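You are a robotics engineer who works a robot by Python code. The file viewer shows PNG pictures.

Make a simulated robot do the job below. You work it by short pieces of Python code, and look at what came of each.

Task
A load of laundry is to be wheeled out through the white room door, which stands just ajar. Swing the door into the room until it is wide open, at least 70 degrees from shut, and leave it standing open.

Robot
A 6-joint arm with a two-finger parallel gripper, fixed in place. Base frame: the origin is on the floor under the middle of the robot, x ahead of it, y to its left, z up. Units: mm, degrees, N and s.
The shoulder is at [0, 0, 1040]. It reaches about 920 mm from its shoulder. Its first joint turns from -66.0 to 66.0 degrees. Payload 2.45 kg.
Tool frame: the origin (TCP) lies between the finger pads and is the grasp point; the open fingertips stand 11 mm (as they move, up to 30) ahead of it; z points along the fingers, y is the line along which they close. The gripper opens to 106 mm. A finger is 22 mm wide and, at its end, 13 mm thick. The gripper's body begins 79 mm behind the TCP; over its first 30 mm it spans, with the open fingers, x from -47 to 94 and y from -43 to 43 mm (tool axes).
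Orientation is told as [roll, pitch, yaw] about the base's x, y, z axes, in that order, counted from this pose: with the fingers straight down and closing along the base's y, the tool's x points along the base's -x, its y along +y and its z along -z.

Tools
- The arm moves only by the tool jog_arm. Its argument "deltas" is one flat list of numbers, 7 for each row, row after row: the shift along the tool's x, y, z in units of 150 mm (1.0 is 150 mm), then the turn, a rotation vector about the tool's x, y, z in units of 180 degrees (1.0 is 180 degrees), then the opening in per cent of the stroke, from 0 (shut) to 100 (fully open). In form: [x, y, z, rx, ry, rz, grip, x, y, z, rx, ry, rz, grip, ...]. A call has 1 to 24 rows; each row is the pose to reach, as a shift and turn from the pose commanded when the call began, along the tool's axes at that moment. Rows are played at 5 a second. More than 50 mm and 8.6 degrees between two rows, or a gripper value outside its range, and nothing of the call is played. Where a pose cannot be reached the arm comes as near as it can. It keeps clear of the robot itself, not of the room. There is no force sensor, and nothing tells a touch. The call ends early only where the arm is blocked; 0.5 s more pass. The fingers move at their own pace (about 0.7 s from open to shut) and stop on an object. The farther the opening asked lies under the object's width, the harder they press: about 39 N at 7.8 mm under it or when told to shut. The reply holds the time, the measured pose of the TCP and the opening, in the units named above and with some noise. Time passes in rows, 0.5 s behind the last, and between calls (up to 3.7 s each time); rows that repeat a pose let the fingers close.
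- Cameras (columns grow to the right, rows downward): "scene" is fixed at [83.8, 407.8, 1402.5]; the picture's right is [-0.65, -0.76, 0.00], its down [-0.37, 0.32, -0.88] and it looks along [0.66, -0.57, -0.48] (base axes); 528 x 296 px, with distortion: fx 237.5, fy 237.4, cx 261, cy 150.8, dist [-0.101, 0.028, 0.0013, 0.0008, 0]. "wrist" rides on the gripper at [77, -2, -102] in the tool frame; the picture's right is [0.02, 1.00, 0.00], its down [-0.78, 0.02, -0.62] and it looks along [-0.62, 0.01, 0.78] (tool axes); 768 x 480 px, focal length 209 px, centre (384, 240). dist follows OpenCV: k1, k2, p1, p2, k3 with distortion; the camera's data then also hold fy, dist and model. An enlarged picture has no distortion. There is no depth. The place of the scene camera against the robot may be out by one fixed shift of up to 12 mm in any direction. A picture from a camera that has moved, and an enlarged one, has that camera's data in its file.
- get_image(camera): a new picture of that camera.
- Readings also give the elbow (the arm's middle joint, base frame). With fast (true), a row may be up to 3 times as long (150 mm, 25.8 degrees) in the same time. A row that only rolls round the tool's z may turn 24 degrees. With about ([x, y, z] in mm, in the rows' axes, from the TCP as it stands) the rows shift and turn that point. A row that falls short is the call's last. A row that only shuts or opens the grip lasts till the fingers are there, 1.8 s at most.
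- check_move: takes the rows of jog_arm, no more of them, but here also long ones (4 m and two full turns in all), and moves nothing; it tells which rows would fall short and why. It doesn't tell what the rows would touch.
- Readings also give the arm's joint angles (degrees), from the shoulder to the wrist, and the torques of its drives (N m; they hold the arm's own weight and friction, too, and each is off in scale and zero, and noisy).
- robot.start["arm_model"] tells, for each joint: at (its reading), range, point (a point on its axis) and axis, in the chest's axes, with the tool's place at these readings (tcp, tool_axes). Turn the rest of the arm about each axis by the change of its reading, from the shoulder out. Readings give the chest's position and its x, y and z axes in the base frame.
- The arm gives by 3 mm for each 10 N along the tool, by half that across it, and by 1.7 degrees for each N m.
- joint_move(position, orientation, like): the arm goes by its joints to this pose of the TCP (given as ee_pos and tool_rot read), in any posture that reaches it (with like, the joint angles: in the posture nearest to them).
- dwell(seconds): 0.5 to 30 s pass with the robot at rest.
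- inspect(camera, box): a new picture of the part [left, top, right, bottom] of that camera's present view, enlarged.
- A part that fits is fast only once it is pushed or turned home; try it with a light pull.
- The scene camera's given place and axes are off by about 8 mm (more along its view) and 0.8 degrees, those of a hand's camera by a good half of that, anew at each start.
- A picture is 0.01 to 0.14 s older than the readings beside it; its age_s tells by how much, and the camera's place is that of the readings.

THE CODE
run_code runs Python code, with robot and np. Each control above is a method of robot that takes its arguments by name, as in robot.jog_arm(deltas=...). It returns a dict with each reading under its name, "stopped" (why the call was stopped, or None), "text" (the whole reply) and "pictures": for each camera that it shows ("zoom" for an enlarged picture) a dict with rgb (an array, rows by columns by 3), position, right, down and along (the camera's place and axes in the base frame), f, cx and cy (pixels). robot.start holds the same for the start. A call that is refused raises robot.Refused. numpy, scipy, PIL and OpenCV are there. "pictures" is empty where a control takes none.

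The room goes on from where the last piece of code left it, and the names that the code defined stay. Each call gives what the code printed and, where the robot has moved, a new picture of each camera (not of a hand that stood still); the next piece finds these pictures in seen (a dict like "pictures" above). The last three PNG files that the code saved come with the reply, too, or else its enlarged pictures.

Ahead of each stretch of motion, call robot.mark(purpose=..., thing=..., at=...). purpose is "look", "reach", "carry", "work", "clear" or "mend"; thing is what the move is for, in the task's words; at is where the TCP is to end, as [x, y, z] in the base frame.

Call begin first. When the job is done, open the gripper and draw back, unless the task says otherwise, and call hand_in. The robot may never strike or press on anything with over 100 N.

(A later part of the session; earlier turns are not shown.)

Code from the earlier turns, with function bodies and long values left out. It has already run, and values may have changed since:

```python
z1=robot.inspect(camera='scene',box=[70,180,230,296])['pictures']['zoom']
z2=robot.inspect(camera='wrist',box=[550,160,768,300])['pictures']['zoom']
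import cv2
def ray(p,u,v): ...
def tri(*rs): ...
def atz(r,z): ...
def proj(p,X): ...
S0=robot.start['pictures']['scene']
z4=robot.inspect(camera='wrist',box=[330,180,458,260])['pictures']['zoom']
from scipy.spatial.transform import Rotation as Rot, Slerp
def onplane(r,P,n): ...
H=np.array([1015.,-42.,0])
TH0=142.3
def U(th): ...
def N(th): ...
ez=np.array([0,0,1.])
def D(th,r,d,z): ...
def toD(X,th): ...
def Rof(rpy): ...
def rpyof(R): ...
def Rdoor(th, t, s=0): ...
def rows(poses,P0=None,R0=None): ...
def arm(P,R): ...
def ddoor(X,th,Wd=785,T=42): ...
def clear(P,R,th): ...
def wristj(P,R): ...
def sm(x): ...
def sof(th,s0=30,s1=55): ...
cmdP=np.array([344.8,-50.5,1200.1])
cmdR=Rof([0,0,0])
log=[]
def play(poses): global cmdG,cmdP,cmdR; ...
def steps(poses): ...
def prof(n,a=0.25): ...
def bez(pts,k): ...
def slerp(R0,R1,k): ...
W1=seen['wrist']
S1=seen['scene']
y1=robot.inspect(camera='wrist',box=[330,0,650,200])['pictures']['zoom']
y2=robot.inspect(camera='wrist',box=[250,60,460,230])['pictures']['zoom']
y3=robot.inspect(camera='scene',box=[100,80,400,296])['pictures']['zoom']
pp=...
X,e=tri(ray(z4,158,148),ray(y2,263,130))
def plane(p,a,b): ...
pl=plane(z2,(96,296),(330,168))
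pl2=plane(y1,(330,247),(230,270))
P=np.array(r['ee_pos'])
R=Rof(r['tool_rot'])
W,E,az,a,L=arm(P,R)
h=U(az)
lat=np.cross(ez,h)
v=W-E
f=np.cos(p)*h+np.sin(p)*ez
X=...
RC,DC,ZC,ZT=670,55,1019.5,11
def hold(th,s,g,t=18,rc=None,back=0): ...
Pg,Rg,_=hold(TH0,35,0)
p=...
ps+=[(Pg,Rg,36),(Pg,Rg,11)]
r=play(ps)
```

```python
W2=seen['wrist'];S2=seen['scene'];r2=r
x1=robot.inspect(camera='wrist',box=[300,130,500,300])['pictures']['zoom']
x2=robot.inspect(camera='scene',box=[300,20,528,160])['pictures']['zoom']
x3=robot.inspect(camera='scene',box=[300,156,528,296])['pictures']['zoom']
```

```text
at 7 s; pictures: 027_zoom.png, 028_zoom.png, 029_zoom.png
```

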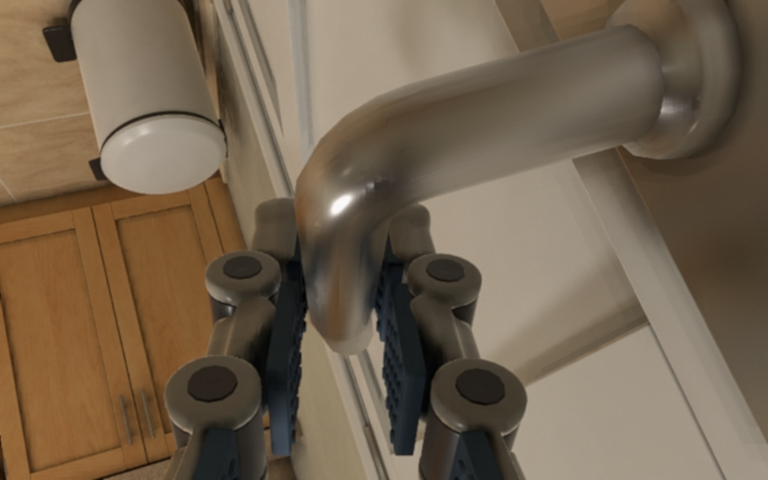

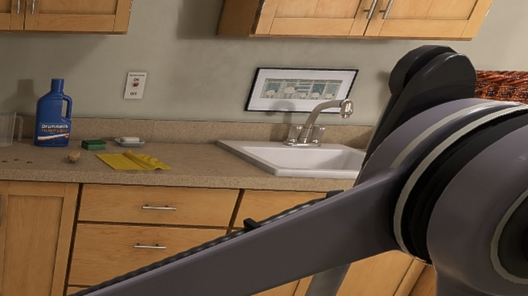

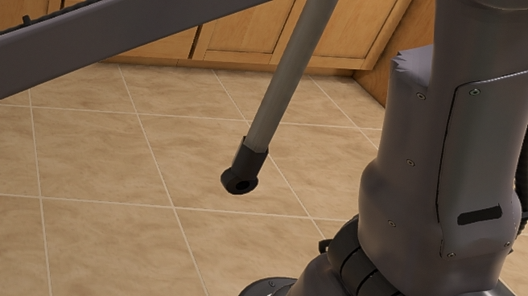

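```python
from scipy.optimize import least_squares
# scene camera refinement on wrist-measured points
pts=[(z1,(240,233),(439.8,395.8,965.2)),(z1,(210,111),(457.1,385.6,1079.7)),(z1,(181,157),(426.1,409.8,1079.9)),(z1,(257,235),(457.4,384.7,932.5)),(z1,(329,78),(501.7,288,1018.8)),(z1,(229,113),(478.6,374.2,1051.6)),(z1,(494,167),(986,-228,0)),
 (S0,(918/3,768/3),(668,-546,0)),(S0,(905/3,631/3),(986,-865,0)),(S0,(1112/3,777/3),(350,-863,0))]
def adj(p,x):
    q=dict(p);Rr=Rot.from_rotvec(np.radians(x[3:])).as_matrix();q['position']=p['position']+x[:3]
    for k in('right','down','along'):q[k]=Rr@p[k]
    return q
def res(x):return np.concatenate([(proj(adj(p,x),X)-np.array(uv))*237/p['f'] for p,uv,X in pts]+[x[:3]/12,x[3:]/1])
o=least_squares(res,np.zeros(6));XS=o.x;print(XS.round(2),res(XS).round(1))
def fframe(P,R):
    W,E,az,a,L=arm(P,R);h=U(az);lat=np.cross(ez,h);v=W-E;p=np.arctan2(v[2],v@h)-np.radians(11.3);f=np.cos(p)*h+np.sin(p)*ez
    return E,np.c_[f,lat,np.cross(f,lat)],W
def local(obs):
    rs=[]
    for S,rr,uv in obs:
        E,F,W=fframe(np.array(rr['ee_pos']),Rof(rr['tool_rot']));o,d=ray(adj(S,XS),*uv);rs.append((F.T@(o-E),F.T@d))
    return tri(*rs)
print('rod end',local([(S1,log[0],(443,238)),(S2,log[1],(403,243))]))
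print('horn tip',local([(S1,log[0],(275,102)),(S2,log[1],(237,154))]))
print('cap',local([(S1,log[0],(297,197)),(S2,log[1],(241,228)),(S0,robot.start,(394,8))]))
E,F,W=fframe(np.array(r2['ee_pos']),Rof(r2['tool_rot']));print(F.T@(W-E))
```

```text
[ -0.95 -12.85 -11.01  -0.91   0.39   0.03] [ 0.   0.1 -0.1  0.2  0.2 -0.4  0.1 -0.6  0.3  0.6 -0.3  0.4 -0.5  0.2
 -0.  -0.5 -0.1  0.2  0.4 -0.1 -0.1 -1.1 -0.9 -0.9  0.4  0. ]
rod end (array([ 143.8,    2.2, -118. ]), [1.4, 1.4])
horn tip (array([269.9, -43.3,  82. ]), [7.6, 7.6])
cap (array([271.5,  52.9,  63.6]), [10.5, 8.8, 9.1])
[3.78026951e+02 4.53514270e-14 7.55372386e+01]
at 7 s; pictures: none, as the robot has not moved
```

```python
print('thickness',[toD(onplane(ray(W1,*q),H+784.5*U(TH0),U(TH0)),TH0) for q in[(672,0),(767,84)]])
def capclear(P,R,th):
    E,F,W=fframe(P,R)
    return round(min(ddoor(E+F@np.array([272+30*np.cos(a),y,68+30*np.sin(a)]),th) for a in np.linspace(0,6.28,16) for y in(53,0)))
def rodclear(P,R,th):
    E,F,W=fframe(P,R);return round(ddoor(E+F@np.array([144,2,-118]),th))
for th in(165,170,175,180,185,190,195,200,205,208,211):
    p=hold(th,sof(th,35,57),11);print(th,clear(p[0],p[1],th),wristj(p[0],p[1]),capclear(p[0],p[1],th),rodclear(p[0],p[1],th))
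ps=[hold(TH0+(176-TH0)*k,35,11) for k in prof(20,0.2)]
print(steps(ps))
c=robot.check_move(deltas=rows(ps));print(c['text'])
if 'every row' in c['text']:
    robot.mark(purpose='work',thing='white room door',at=[float(x) for x in ps[-1][0].round()])
    r=play(ps)
```

```text
thickness [array([ 784.6,  -42.6, 1053.3]), array([ 784.5,  -43.5, 1103.9])]
165 {'az': 15, 'q2': -30, 'L': 270, 'fore': 117, 'hand': 86, 'body': 29, 'cam': 47} [-9. 24. 43.] 148 382
170 {'az': -4, 'q2': -33, 'L': 260, 'fore': 117, 'hand': 86, 'body': 29, 'cam': 47} [24. 29. -6.] 117 345
175 {'az': -23, 'q2': -29, 'L': 274, 'fore': 116, 'hand': 86, 'body': 29, 'cam': 47} [ 42.  39. -40.] 81 304
180 {'az': -37, 'q2': -20, 'L': 303, 'fore': 106, 'hand': 85, 'body': 28, 'cam': 46} [ 49.  48. -62.] 56 265
185 {'az': -48, 'q2': -9, 'L': 340, 'fore': 98, 'hand': 84, 'body': 26, 'cam': 44} [ 54.  54. -79.] 44 237
190 {'az': -54, 'q2': 3, 'L': 385, 'fore': 93, 'hand': 81, 'body': 24, 'cam': 41} [ 58.  60. -91.] 40 221
195 {'az': -59, 'q2': 15, 'L': 440, 'fore': 93, 'hand': 79, 'body': 21, 'cam': 38} [ 60.  66. -99.] 40 210
200 {'az': -61, 'q2': 27, 'L': 503, 'fore': 92, 'hand': 77, 'body': 19, 'cam': 36} [  60.   73. -102.] 39 202
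205 {'az': -62, 'q2': 40, 'L': 573, 'fore': 89, 'hand': 75, 'body': 17, 'cam': 34} [  59.   80. -100.] 36 191
208 {'az': -61, 'q2': 49, 'L': 617, 'fore': 85, 'hand': 75, 'body': 17, 'cam': 34} [ 58.  85. -97.] 32 180
211 {'az': -61, 'q2': 61, 'L': 662, 'fore': 80, 'hand': 75, 'body': 17, 'cam': 34} [ 56.  91. -92.] 27 164
[(3, 0.3), (9, 0.8), (16, 1.3), (22, 1.8), (25, 2.1), (25, 2.1), (25, 2.1), (25, 2.1), (25, 2.1), (25, 2.1), (25, 2.1), (25, 2.1), (25, 2.1), (25, 2.1), (25, 2.1), (25, 2.1), (22, 1.8), (16, 1.3), (9, 0.8), (3, 0.3)]
every row is in reach
clock: 11.0
ee_pos: [338.5, -52.9, 1028.4]
tool_rot: [21.8, -33.4, -16.5]
width: 15.4
joint angles: [26.1, -25.9, 0.0, 114.0, 30.1, 63.8, -23.4]
joint torques: [0.58, -3.52, -0.28, -9.13, 1.32, -0.54, 0.05]
elbow: [-122.8, 57.5, 1320.5]
joints allow a turn about the tool's z of: [190.0, -140.0]
chest position: [-0.1, 0.6, 1039.7]
chest axes: [[1.0, 0.0, -0.0002], [0.0, 1.0, 0.0], [0.0002, 0.0, 1.0]]
stopped None cmd [ 336.3  -52.5 1028.1] [ 21.6 -33.1 -16.2]
at 11 s; pictures: scene, wrist
```

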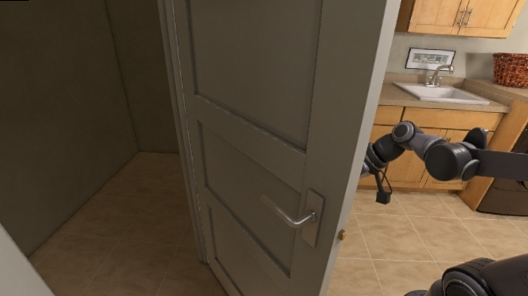

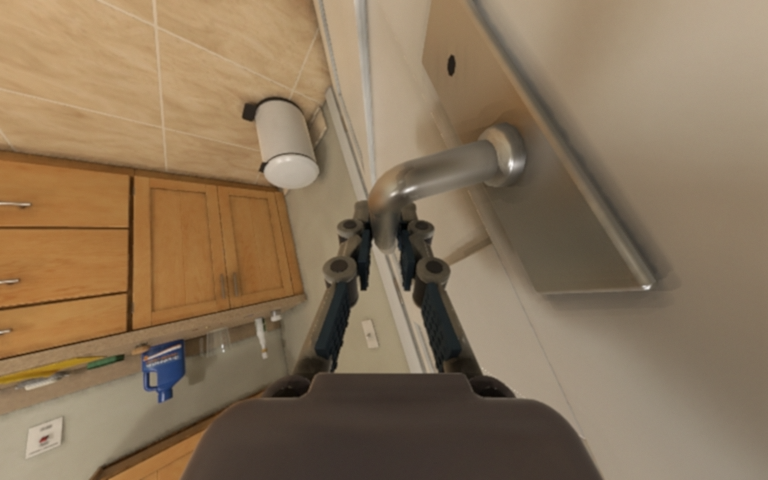

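```python
W3=seen['wrist'];S3=seen['scene']
def rcof(th):return 670-3.5*np.clip((th-176)/25,0,1)
def s2(th):return 35+22*sm((th-174)/(204-174))-22*sm(2/30)*(1-np.clip((th-176)/10,0,1))
ths=[176+(202-176)*k for k in prof(16,0.25)]
ps=[hold(th,s2(th),11,rc=rcof(th)) for th in ths]
print(steps(ps));print([capclear(p[0],p[1],th) for p,th in zip(ps,ths)],[clear(p[0],p[1],th)['az'] for p,th in zip(ps,ths)])
c=robot.check_move(deltas=rows(ps));print(c['text'])
if 'every row' in c['text']:
    robot.mark(purpose='work',thing='white room door',at=[float(x) for x in ps[-1][0].round()])
    r=play(ps)
```

```text
[(3, 0.3), (10, 0.8), (16, 1.3), (22, 1.9), (26, 2.4), (26, 2.5), (26, 2.6), (26, 2.7), (26, 2.7), (26, 2.6), (26, 2.5), (26, 2.3), (22, 1.9), (16, 1.3), (10, 0.8), (3, 0.3)]
[73, 69, 62, 55, 50, 46, 44, 43, 42, 42, 41, 41, 39, 38, 38, 37] [-27, -30, -33, -38, -43, -47, -51, -54, -56, -58, -59, -60, -61, -61, -61, -61]
every row is in reach
clock: 14.6
ee_pos: [411.6, -346.9, 1023.1]
tool_rot: [29.9, -52.4, -2.4]
width: 15.4
joint angles: [61.0, 34.4, 0.0, 122.6, 58.1, 94.0, -71.5]
joint torques: [2.61, -11.85, -0.4, -10.09, 4.15, -0.05, 0.04]
elbow: [82.4, -156.0, 1299.9]
joints allow a turn about the tool's z of: [240.0, -100.0]
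chest position: [0.0, 0.6, 1039.7]
chest axes: [[1.0, 0.0, -0.0002], [0.0, 1.0, 0.0], [0.0002, 0.0, 1.0]]
stopped None cmd [ 409.8 -347.8 1025.2] [ 30.6 -52.7  -3.2]
at 15 s; pictures: scene, wrist
```

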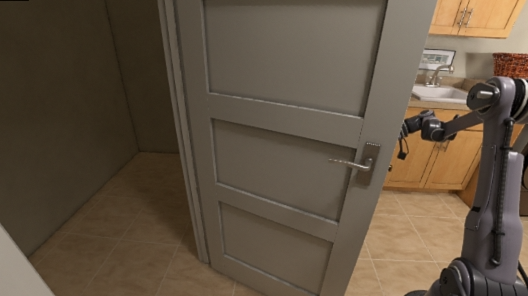

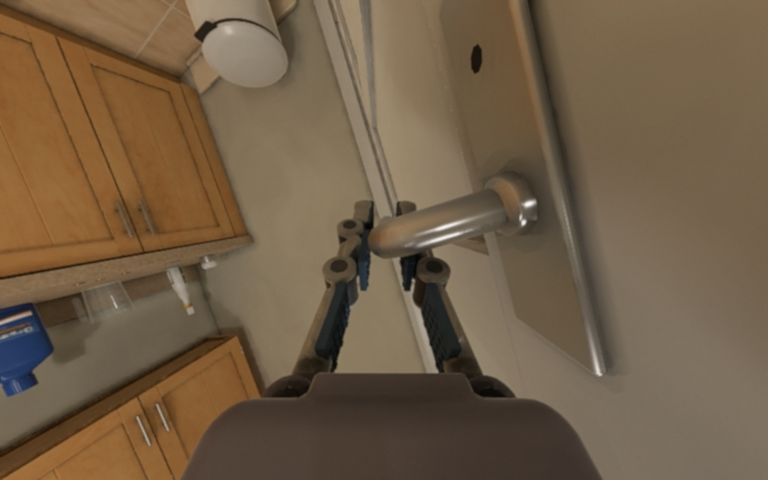

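```python
W4=seen['wrist'];S4=seen['scene'];r4=r
v1=robot.inspect(camera='scene',box=[370,90,500,170])['pictures']['zoom']
v2=robot.inspect(camera='scene',box=[170,190,400,296])['pictures']['zoom']
v3=robot.inspect(camera='scene',box=[300,120,420,200])['pictures']['zoom']
P=np.array(r4['ee_pos']);R=Rof(r4['tool_rot']);E,F,W=fframe(P,R)
q=adj(v1,XS)
print('W',proj(q,W),'cap',proj(q,E+F@np.array([272,53,66])),'edge',[proj(q,D(202,781,d,1140)) for d in(0,-43)])
print('bottom',[proj(adj(v2,XS),D(202,rr,-43,10)) for rr in(0,200,400)])
for th in (205,208,210,211,212):
    p=hold(th,57,11,rc=666);print(th,clear(p[0],p[1],th),capclear(p[0],p[1],th))
```

```text
W [224.49350265 114.48807296] cap [202.3885548   78.20710011] edge [array([123.70793648, 135.48152798]), array([124.68073985, 153.24235963])]
bottom [array([ 97.48395898, 196.40770211]), array([155.94056277, 227.75343853]), array([221.30700785, 262.80438616])]
205 {'az': -61, 'q2': 40, 'L': 572, 'fore': 86, 'hand': 75, 'body': 17, 'cam': 33} 33
208 {'az': -61, 'q2': 49, 'L': 617, 'fore': 82, 'hand': 75, 'body': 17, 'cam': 33} 29
210 {'az': -61, 'q2': 56, 'L': 647, 'fore': 78, 'hand': 75, 'body': 17, 'cam': 33} 25
211 {'az': -60, 'q2': 61, 'L': 662, 'fore': 76, 'hand': 75, 'body': 17, 'cam': 33} 23
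212 {'az': -60, 'q2': 66, 'L': 677, 'fore': 75, 'hand': 75, 'body': 17, 'cam': 33} 22
at 15 s; pictures: 036_zoom.png, 037_zoom.png, 038_zoom.png
```

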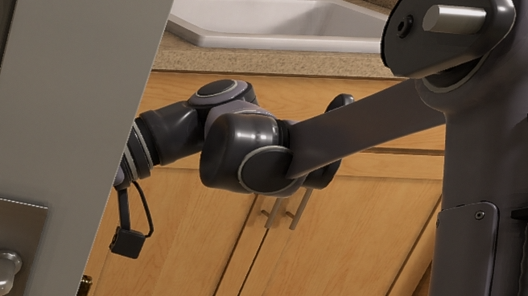

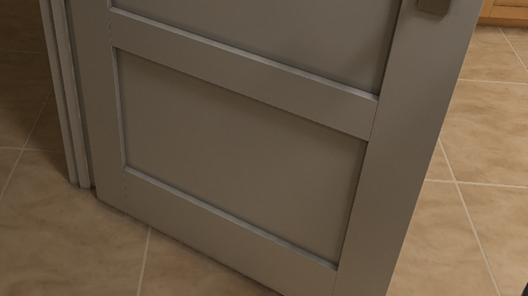

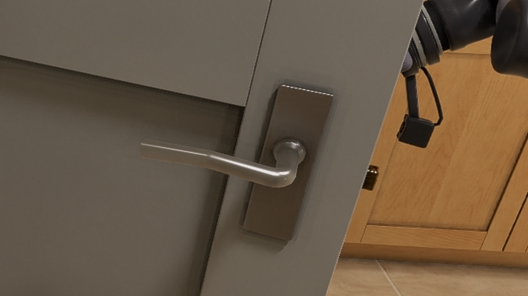

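```python
def cap2(P,R,back=105,y=50):
    W=np.array(P)-226*R[:,2];az=np.degrees(np.arctan2(W[1],W[0]));h=U(az);lat=N(az)
    return [W-(back+30*np.cos(a))*h+y*lat+30*np.sin(a)*ez for a in np.linspace(0,2*np.pi,13)]
print([proj(q,X).round() for X in cap2(P,R)[::3]])
for S,rr in((S1,log[0]),(S2,log[1]),(S3,log[2])):
    print(np.mean([proj(adj(S,XS),X) for X in cap2(rr['ee_pos'],Rof(rr['tool_rot']))[:12]],0))
def capc(P,R,th):return round(min(ddoor(X,th) for X in cap2(P,R)))
for th in (202,205,208,210,211,212):
    p=hold(th,57,11,rc=666);print(th,capc(p[0],p[1],th))
print('door bottom',[atz(ray(adj(v2,XS),*uv),10) for uv in[(97,197),(284,295)]])
THF=211
def fingers(P,R,th,w=40):
    pts=[P+R@np.array([x,sg*y,z]) for sg in(1,-1) for x in(-11,11) for y,z in((w/2+13,24),(w/2+22,-8),(w/2+26,-45))]
    return round(min(ddoor(X,th) for X in pts))
Pf,Rf,_=hold(THF,57,11,rc=666)
print(toD(Pf,THF),Pf,Pf-226*Rf[:,2])
for nm,(rr,d,z,t,s) in {'a':(690,62,1070,10,52),'b':(720,65,1100,0,45),'c':(760,70,1120,-10,35),'d':(830,60,1120,-20,20),'e':(860,20,1120,-15,10)}.items():
    Pq=D(THF,rr,d,z);Rq=Rdoor(THF,t,s);print(nm,Pq.round(),clear(Pq,Rq,THF),capc(Pq,Rq,THF),fingers(Pq,Rq,THF),robot.check_move(deltas=rows([(Pf,Rf,11),(Pq,Rq,36)]))['text'])
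```

```text
[array([195., 163.]), array([200., 114.]), array([179., 136.]), array([174., 183.]), array([195., 163.])]
[309.19497504 221.06067527]
[242.4810624  253.64337048]
[434.03592269 166.6771138 ]
202 41
205 36
208 32
210 28
211 26
212 25
door bottom [array([ 9.981e+02, -1.000e-01,  1.000e+01]), array([ 470.7, -218.8,   10. ])]
[ 675.2   56.9 1025.2] [ 465.49948638 -438.4978789  1025.19780754] [ 322.62258488 -568.72153348 1142.26185328]
a [ 455. -451. 1070.] {'az': -61, 'q2': 56, 'L': 666, 'fore': 79, 'hand': 74, 'body': 22, 'cam': 45} 29 20 every row is in reach
b [ 431. -469. 1100.] {'az': -62, 'q2': 50, 'L': 662, 'fore': 89, 'hand': 66, 'body': 22, 'cam': 65} 40 19 every row is in reach
c [ 400. -493. 1120.] {'az': -63, 'q2': 43, 'L': 653, 'fore': 99, 'hand': 66, 'body': 12, 'cam': 94} 49 17 every row is in reach
d [ 334. -521. 1120.] {'az': -65, 'q2': 32, 'L': 616, 'fore': 118, 'hand': 86, 'body': 28, 'cam': 143} 76 41 would fall short: row 2 (row 2: joint 1 at its end (1 is at the shoulder); short by 62.0 mm and 17.0 degrees; no clear posture reaches the last pose from here; it does with the tool turned by [-13.0, 2.0, -7.0] degrees about the base axes)
e [ 288. -502. 1120.] {'az': -65, 'q2': 26, 'L': 601, 'fore': 113, 'hand': 94, 'body': 42, 'cam': 160} 87 60 would fall short: row 2 (row 2: joint 1 at its end (1 is at the shoulder); short by 52.0 mm and 13.0 degrees; no clear posture reaches the last pose from here; it does with the tool turned by [-14.0, 3.0, -5.0] degrees about the base axes)
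at 15 s; pictures: scene, wrist
```

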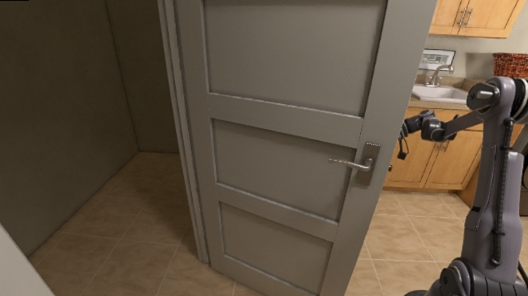

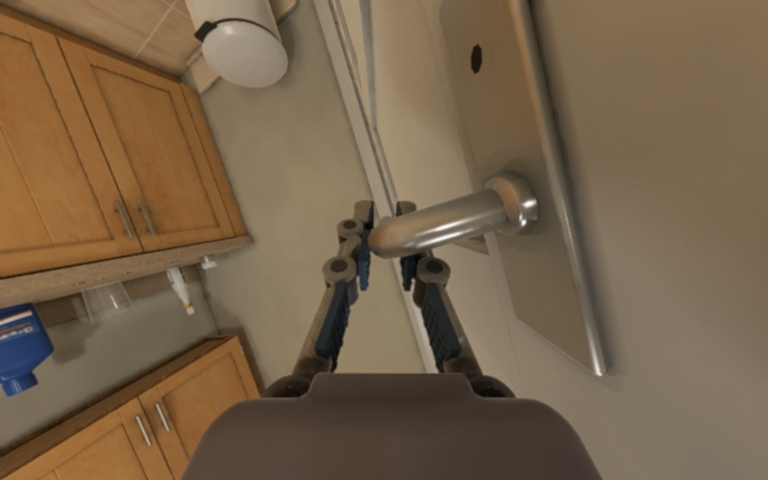

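```python
sA=s2(202)
ths=[202+(THF-202)*k for k in prof(9,0.35)]
ps=[hold(th,sA+(57.5-sA)*(th-202)/9,11,rc=666.5-1.0*(th-202)/9) for th in ths]
print(steps(ps),[capc(p[0],p[1],th) for p,th in zip(ps,ths)])
c=robot.check_move(deltas=rows(ps));print(c['text'])
if 'every row' in c['text']:
    robot.mark(purpose='work',thing='white room door',at=[float(x) for x in ps[-1][0].round()])
    r=play(ps)
    v4=robot.inspect(camera='scene',box=[340,80,470,160])['pictures']['zoom']
    v5=robot.inspect(camera='scene',box=[170,190,400,296])['pictures']['zoom']
```

```text
[(3, 0.2), (9, 0.7), (14, 1.2), (18, 1.5), (18, 1.5), (18, 1.5), (14, 1.2), (9, 0.7), (3, 0.2)] [40, 39, 37, 35, 33, 31, 29, 27, 27]
every row is in reach
clock: 16.8
ee_pos: [467.0, -436.9, 1023.6]
tool_rot: [30.3, -53.0, 5.9]
width: 15.4
joint angles: [60.3, 60.2, 0.0, 100.9, 58.2, 100.6, -75.7]
joint torques: [2.38, -16.8, -0.23, -10.58, 4.31, 0.41, 0.1]
elbow: [134.9, -234.0, 1195.5]
joints allow a turn about the tool's z of: [240.0, -90.0]
chest position: [0.0, 0.5, 1039.7]
chest axes: [[1.0, 0.0, -0.0002], [0.0, 1.0, 0.0001], [0.0002, -0.0001, 1.0]]
stopped None cmd [ 465.9 -438.2 1025.1] [ 31.2 -53.3   5.1]
at 17 s; pictures: scene, wrist, 047_zoom.png, 048_zoom.png
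```

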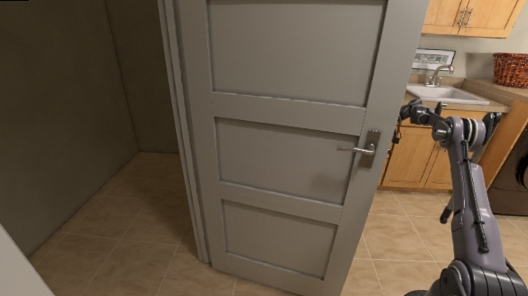

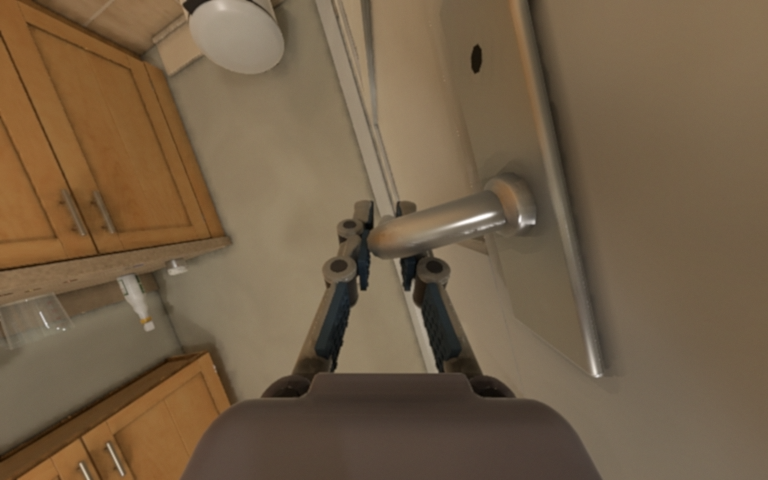

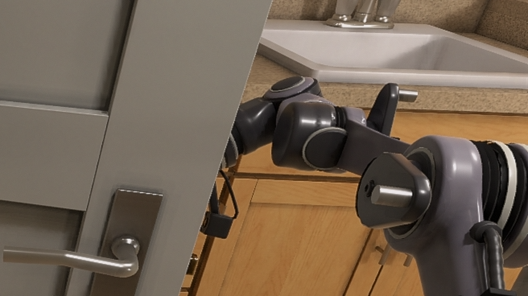

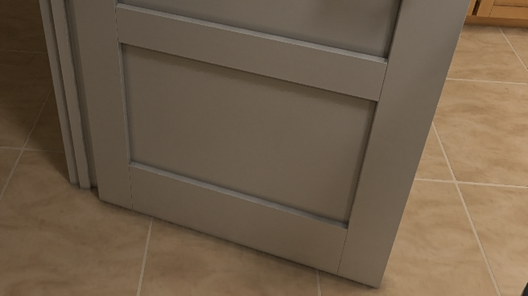

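```python
a_,b_=[atz(ray(adj(v5,XS),*uv),10) for uv in[(99,199),(378,288)]]
print(a_,b_,np.degrees(np.arctan2(*(b_-a_)[1::-1]))%360-135.2)
from scipy.interpolate import PchipInterpolator
Wn=cmdP-226*cmdR[:,2];az0=np.degrees(np.arctan2(Wn[1],Wn[0]));rho0=np.hypot(*Wn[:2]);print(az0,rho0,Wn[2])
keys=np.array([[0,az0,rho0,Wn[2],18,57.5],[50,-61.3,648,1200,12,53],[105,-62.2,628,1255,1,45],[165,-62.8,590,1300,-11,31],[235,-62.8,530,1325,-16,13],[305,-62.3,460,1330,-9,2],[385,-60,380,1330,0,0]])
fI=PchipInterpolator(keys[:,0],keys[:,1:])
def ret(x):
    az,rho,z,t,s=fI(x);R=Rdoor(THF,t,s);W=rho*U(az)+z*ez;return W+226*R[:,2],R
out=[]
for k in prof(17,0.25):
    P_,R_=ret(385*k);g=36 if k<0.7 else 100
    out.append((P_,R_,g))
    tip=min((P_+R_@np.array([x,y,27]))[2] for x in(-11,11) for y in(-32,32))
    print(toD(P_,THF),clear(P_,R_,THF),'cap',capc(P_,R_,THF),'fing',fingers(P_,R_,THF,g*1.06),'tipz',round(tip))
ps=[(cmdP,cmdR,36)]+out
print(steps(ps));print(robot.check_move(deltas=rows(ps))['text'])
```

```text
[989.   -1.3  10. ] [ 329.1 -411.2   10. ] 76.64667820590287
-60.49019407585392 653.3358634019974 1140.6075436118963
[ 675.9   57.1 1028.7] {'az': -61, 'q2': 60, 'L': 662, 'fore': 77, 'hand': 75, 'body': 17, 'cam': 33} cap 27 fing 17 tipz 996
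[ 679.6   57.9 1038.8] {'az': -61, 'q2': 60, 'L': 663, 'fore': 79, 'hand': 75, 'body': 18, 'cam': 35} cap 29 fing 17 tipz 1007
[ 686.3   59.  1053.8] {'az': -61, 'q2': 58, 'L': 666, 'fore': 82, 'hand': 75, 'body': 19, 'cam': 39} cap 31 fing 18 tipz 1022
[ 697.    61.1 1071.4] {'az': -61, 'q2': 57, 'L': 668, 'fore': 85, 'hand': 74, 'body': 21, 'cam': 47} cap 35 fing 20 tipz 1041
[ 712.9   63.9 1087.8] {'az': -62, 'q2': 54, 'L': 666, 'fore': 90, 'hand': 71, 'body': 25, 'cam': 60} cap 40 fing 21 tipz 1059
[ 731.8   66.7 1099.2] {'az': -62, 'q2': 49, 'L': 661, 'fore': 94, 'hand': 68, 'body': 21, 'cam': 74} cap 44 fing 20 tipz 1071
[ 756.4   69.2 1107.2] {'az': -63, 'q2': 44, 'L': 652, 'fore': 97, 'hand': 66, 'body': 13, 'cam': 91} cap 47 fing 18 tipz 1075
[ 781.5   63.2 1110.7] {'az': -63, 'q2': 39, 'L': 639, 'fore': 98, 'hand': 64, 'body': 2, 'cam': 105} cap 48 fing 12 tipz 1075
[ 809.7   50.2 1112.7] {'az': -63, 'q2': 33, 'L': 621, 'fore': 98, 'hand': 66, 'body': 7, 'cam': 121} cap 57 fing 19 tipz 1076
[ 834.6   28.3 1113.2] {'az': -63, 'q2': 27, 'L': 600, 'fore': 98, 'hand': 73, 'body': 21, 'cam': 137} cap 76 fing 34 tipz 1077
[ 854.4   -8.9 1110.2] {'az': -63, 'q2': 21, 'L': 575, 'fore': 97, 'hand': 82, 'body': 32, 'cam': 149} cap 100 fing 56 tipz 1075
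[ 866.3  -54.2 1107.4] {'az': -62, 'q2': 15, 'L': 550, 'fore': 104, 'hand': 91, 'body': 38, 'cam': 155} cap 128 fing 71 tipz 1075
[ 866.2  -97.  1105.5] {'az': -62, 'q2': 10, 'L': 524, 'fore': 117, 'hand': 107, 'body': 42, 'cam': 159} cap 156 fing 70 tipz 1075
[ 862.7 -132.5 1104.5] {'az': -61, 'q2': 5, 'L': 504, 'fore': 132, 'hand': 125, 'body': 61, 'cam': 166} cap 180 fing 69 tipz 1075
[ 858.8 -158.1 1104.1] {'az': -61, 'q2': 2, 'L': 489, 'fore': 143, 'hand': 140, 'body': 80, 'cam': 173} cap 198 fing 74 tipz 1076
[ 856.  -173.6 1104. ] {'az': -60, 'q2': 0, 'L': 481, 'fore': 151, 'hand': 150, 'body': 92, 'cam': 179} cap 208 fing 80 tipz 1077
[ 855.  -178.8 1104. ] {'az': -60, 'q2': -1, 'L': 478, 'fore': 154, 'hand': 154, 'body': 97, 'cam': 181} cap 212 fing 83 tipz 1077
[(0, 0.0), (4, 0.4), (11, 1.3), (16, 2.6), (21, 4.5), (23, 7.4), (22, 8.4), (26, 9.8), (26, 8.6), (31, 8.7), (33, 7.1), (42, 6.3), (47, 5.7), (43, 3.6), (36, 2.9), (26, 2.1), (16, 1.3), (5, 0.4)]
every row is in reach
at 17 s; pictures: scene, wrist
```

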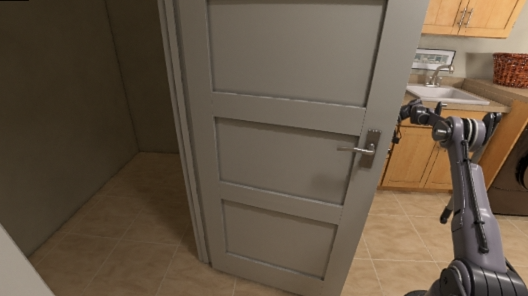

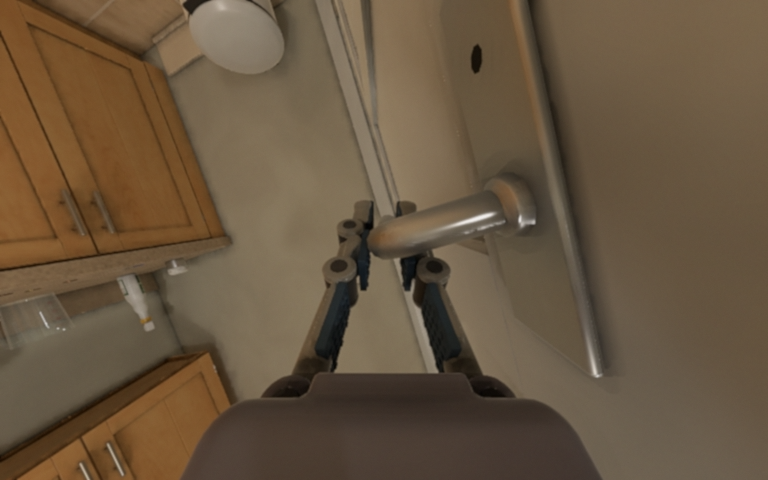

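```python
def bodyc(P,R,th):
    g=[(x,y,z) for x in np.linspace(-47,47,7) for y in np.linspace(-43,43,7) for z in(-79,-110,-140)]
    return round(min(ddoor(P+R@np.array(p),th) for p in g))
keys=np.array([[0,az0,rho0,Wn[2],18,57.5],[50,-61.3,652,1197,13,53],[110,-62.3,640,1252,6,43],[185,-62.8,618,1298,-1,24],[265,-62.8,575,1315,-5,4],[340,-62.8,490,1315,-3,-2],[430,-61,360,1315,0,0]])
fI=PchipInterpolator(keys[:,0],keys[:,1:])
out=[]
for k in prof(20,0.2):
    P_,R_=ret(430*k);g=36 if k<0.85 else 100
    out.append((P_,R_,g))
    tip=min((P_+R_@np.array([x,y,27]))[2] for x in(-11,11) for y in(-32,32))
    c_=clear(P_,R_,THF)
    print(toD(P_,THF),c_['az'],c_['L'],'hand',c_['hand'],'body',bodyc(P_,R_,THF),'cap',capc(P_,R_,THF),'fing',fingers(P_,R_,THF,g*1.06),'tipz',round(tip))
ps=[(cmdP,cmdR,36)]+out
print(steps(ps));print(robot.check_move(deltas=rows(ps))['text'])
```

```text
[ 675.8   57.2 1028.4] -61 662 hand 75 body 17 cap 27 fing 17 tipz 996
[ 679.1   58.4 1037.6] -61 664 hand 76 body 18 cap 29 fing 18 tipz 1005
[ 685.5   60.1 1051.2] -61 667 hand 76 body 20 cap 31 fing 19 tipz 1019
[ 695.9   62.5 1066.7] -61 671 hand 77 body 23 cap 35 fing 22 tipz 1035
[ 711.4   63.3 1079.5] -62 674 hand 76 body 26 cap 39 fing 22 tipz 1048
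[ 729.4   62.9 1087.2] -62 674 hand 74 body 26 cap 43 fing 21 tipz 1057
[ 750.1   63.2 1090.8] -63 674 hand 76 body 25 cap 45 fing 20 tipz 1061
[ 775.2   63.2 1092.2] -63 673 hand 79 body 22 cap 47 fing 19 tipz 1063
[ 800.2   61.1 1091.3] -63 669 hand 83 body 16 cap 48 fing 21 tipz 1061
[ 827.8   56.5 1089.7] -63 661 hand 88 body 21 cap 48 fing 36 tipz 1059
[ 855.1   47.9 1090.1] -63 651 hand 94 body 35 cap 48 fing 58 tipz 1059
[ 872.3   31.7 1090.3] -63 635 hand 97 body 45 cap 50 fing 75 tipz 1060
[ 882.5    3.3 1089.7] -63 611 hand 98 body 51 cap 63 fing 86 tipz 1060
[ 888.5  -33.3 1089.5] -63 582 hand 98 body 53 cap 88 fing 92 tipz 1060
[ 887.7  -71.1 1089.4] -63 551 hand 103 body 51 cap 118 fing 90 tipz 1061
[ 882.2 -110.7 1089.2] -62 520 hand 118 body 55 cap 152 fing 85 tipz 1061
[ 874.5 -147.9 1089.1] -62 491 hand 138 body 76 cap 185 fing 82 tipz 1061
[ 867.5 -175.8 1089. ] -61 470 hand 157 body 98 cap 210 fing 90 tipz 1062
[ 862.7 -193.1 1089. ] -61 457 hand 170 body 112 cap 226 fing 98 tipz 1062
[ 861. -199. 1089.] -61 453 hand 174 body 118 cap 231 fing 101 tipz 1062
[(0, 0.0), (3, 0.4), (10, 1.2), (15, 2.2), (19, 3.6), (20, 5.1), (20, 5.9), (21, 6.7), (25, 7.6), (25, 7.4), (28, 7.8), (29, 7.5), (24, 4.7), (30, 3.1), (37, 2.3), (38, 1.0), (40, 0.9), (38, 0.9), (29, 0.9), (18, 0.7), (6, 0.2)]
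every row is in reach
at 17 s; pictures: scene, wrist
```

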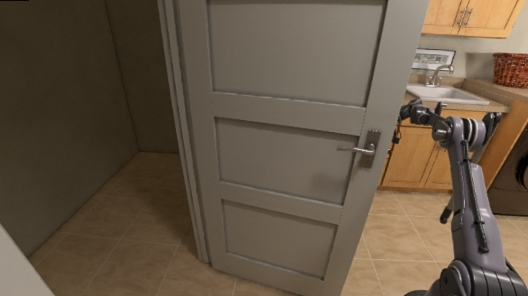

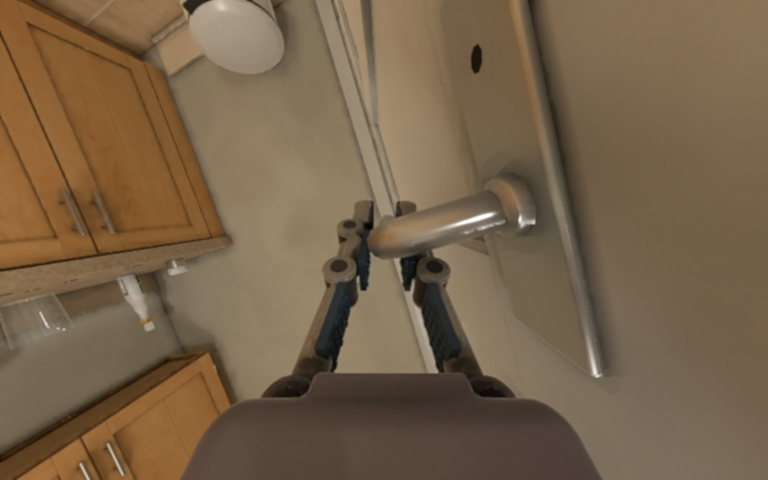

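```python
keys=np.array([[0,az0,rho0,Wn[2],18,57.5],[50,-61.3,652,1197,13,53],[110,-62.3,643,1250,6,43],[185,-62.8,626,1292,-1,24],[265,-62.8,585,1310,-5,4],[340,-62.8,495,1312,-3,-2],[430,-61,360,1312,0,0]])
fI=PchipInterpolator(keys[:,0],keys[:,1:])
out2=[(*ret(430*k),36 if k<0.85 else 100) for k in prof(20,0.2)]
ps2=[(cmdP,cmdR,36)]+out2
c=robot.check_move(deltas=rows(ps2));print(c['text'],[bodyc(p[0],p[1],THF) for p in out2],[fingers(p[0],p[1],THF,p[2]*1.06) for p in out2],steps(ps2))
use=ps2 if 'every row' in c['text'] and max(s_[1] for s_ in steps(ps2))<8.5 else ps
robot.mark(purpose='clear',thing='white room door',at=[float(x) for x in use[-1][0].round()])
r=play(use)
v6=robot.inspect(camera='scene',box=[170,190,400,296])['pictures']['zoom']
```

```text
every row is in reach [17, 18, 20, 23, 27, 29, 29, 28, 25, 27, 36, 46, 52, 53, 51, 53, 75, 97, 112, 118] [17, 18, 19, 22, 23, 24, 24, 25, 29, 43, 63, 76, 87, 93, 90, 85, 82, 89, 98, 101] [(0, 0.0), (4, 0.4), (10, 1.2), (15, 2.2), (19, 3.6), (20, 5.1), (19, 5.9), (21, 6.7), (25, 7.6), (25, 7.4), (28, 7.8), (28, 7.5), (24, 4.7), (31, 3.1), (39, 2.3), (40, 1.0), (42, 0.9), (39, 0.9), (30, 0.9), (18, 0.7), (6, 0.2)]
clock: 22.3
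ee_pos: [175.4, -314.8, 1086.2]
tool_rot: [0.1, 0.2, 31.2]
width: 105.7
joint angles: [60.8, -4.5, 0.0, 97.8, -0.1, 90.1, -91.9]
joint torques: [-0.71, -5.99, -0.15, -8.39, -0.08, 0.02, 0.08]
elbow: [-9.0, 19.0, 1352.1]
joints allow a turn about the tool's z of: [260.0, -80.0]
chest position: [-0.2, 0.6, 1039.7]
chest axes: [[1.0, 0.0, 0.0], [0.0, 1.0, 0.0], [0.0, 0.0, 1.0]]
stopped None cmd [ 174.5 -314.9 1086. ] [ 0.  0. 31.]
at 22 s; pictures: scene, wrist, 056_zoom.png
```

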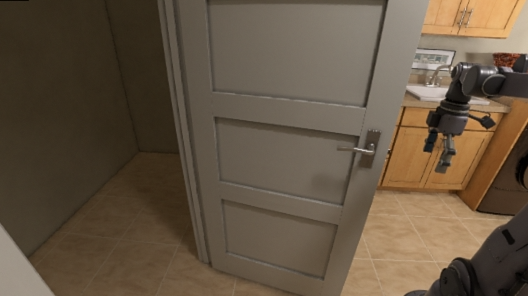

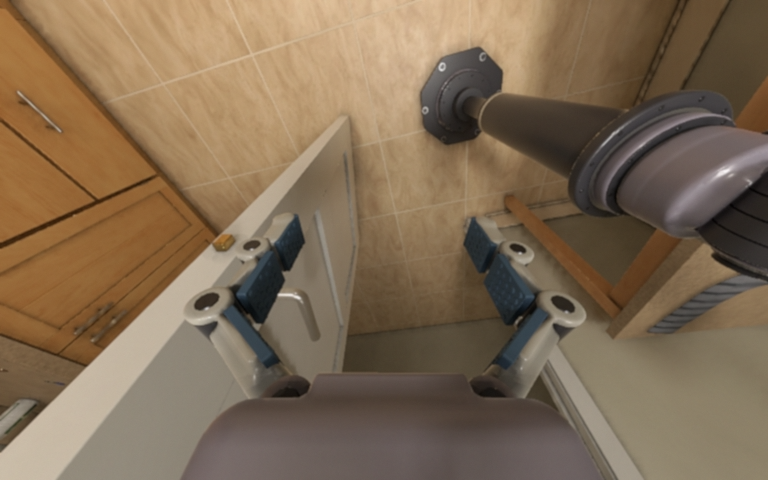

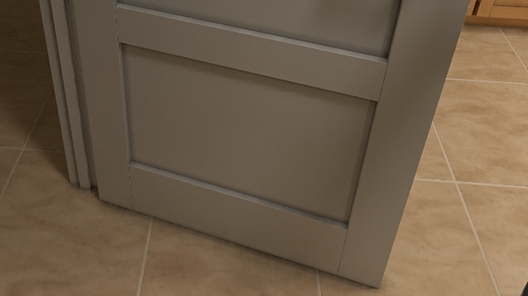

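```python
g=lambda p:cv2.cvtColor(p['rgb'],cv2.COLOR_RGB2GRAY).astype(np.float32)[130:296,100:420]
print('shift px',cv2.phaseCorrelate(g(v5),g(v6)))
W5=seen['wrist']
c_=atz(ray(W5,349,116),10);hb=D(211,0,-43,10)
print(c_,np.degrees(np.arctan2(*(c_-hb)[1::-1]))%360-135.2)
```

```text
shift px ((-0.026187230093370317, 0.005762793208972994), 0.9301092759768168)
[ 336.9 -414.2   10. ] 76.74802188971279
at 22 s; pictures: none, as the robot has not moved
```

Request:
hand_in()

```text
Handed in.
```

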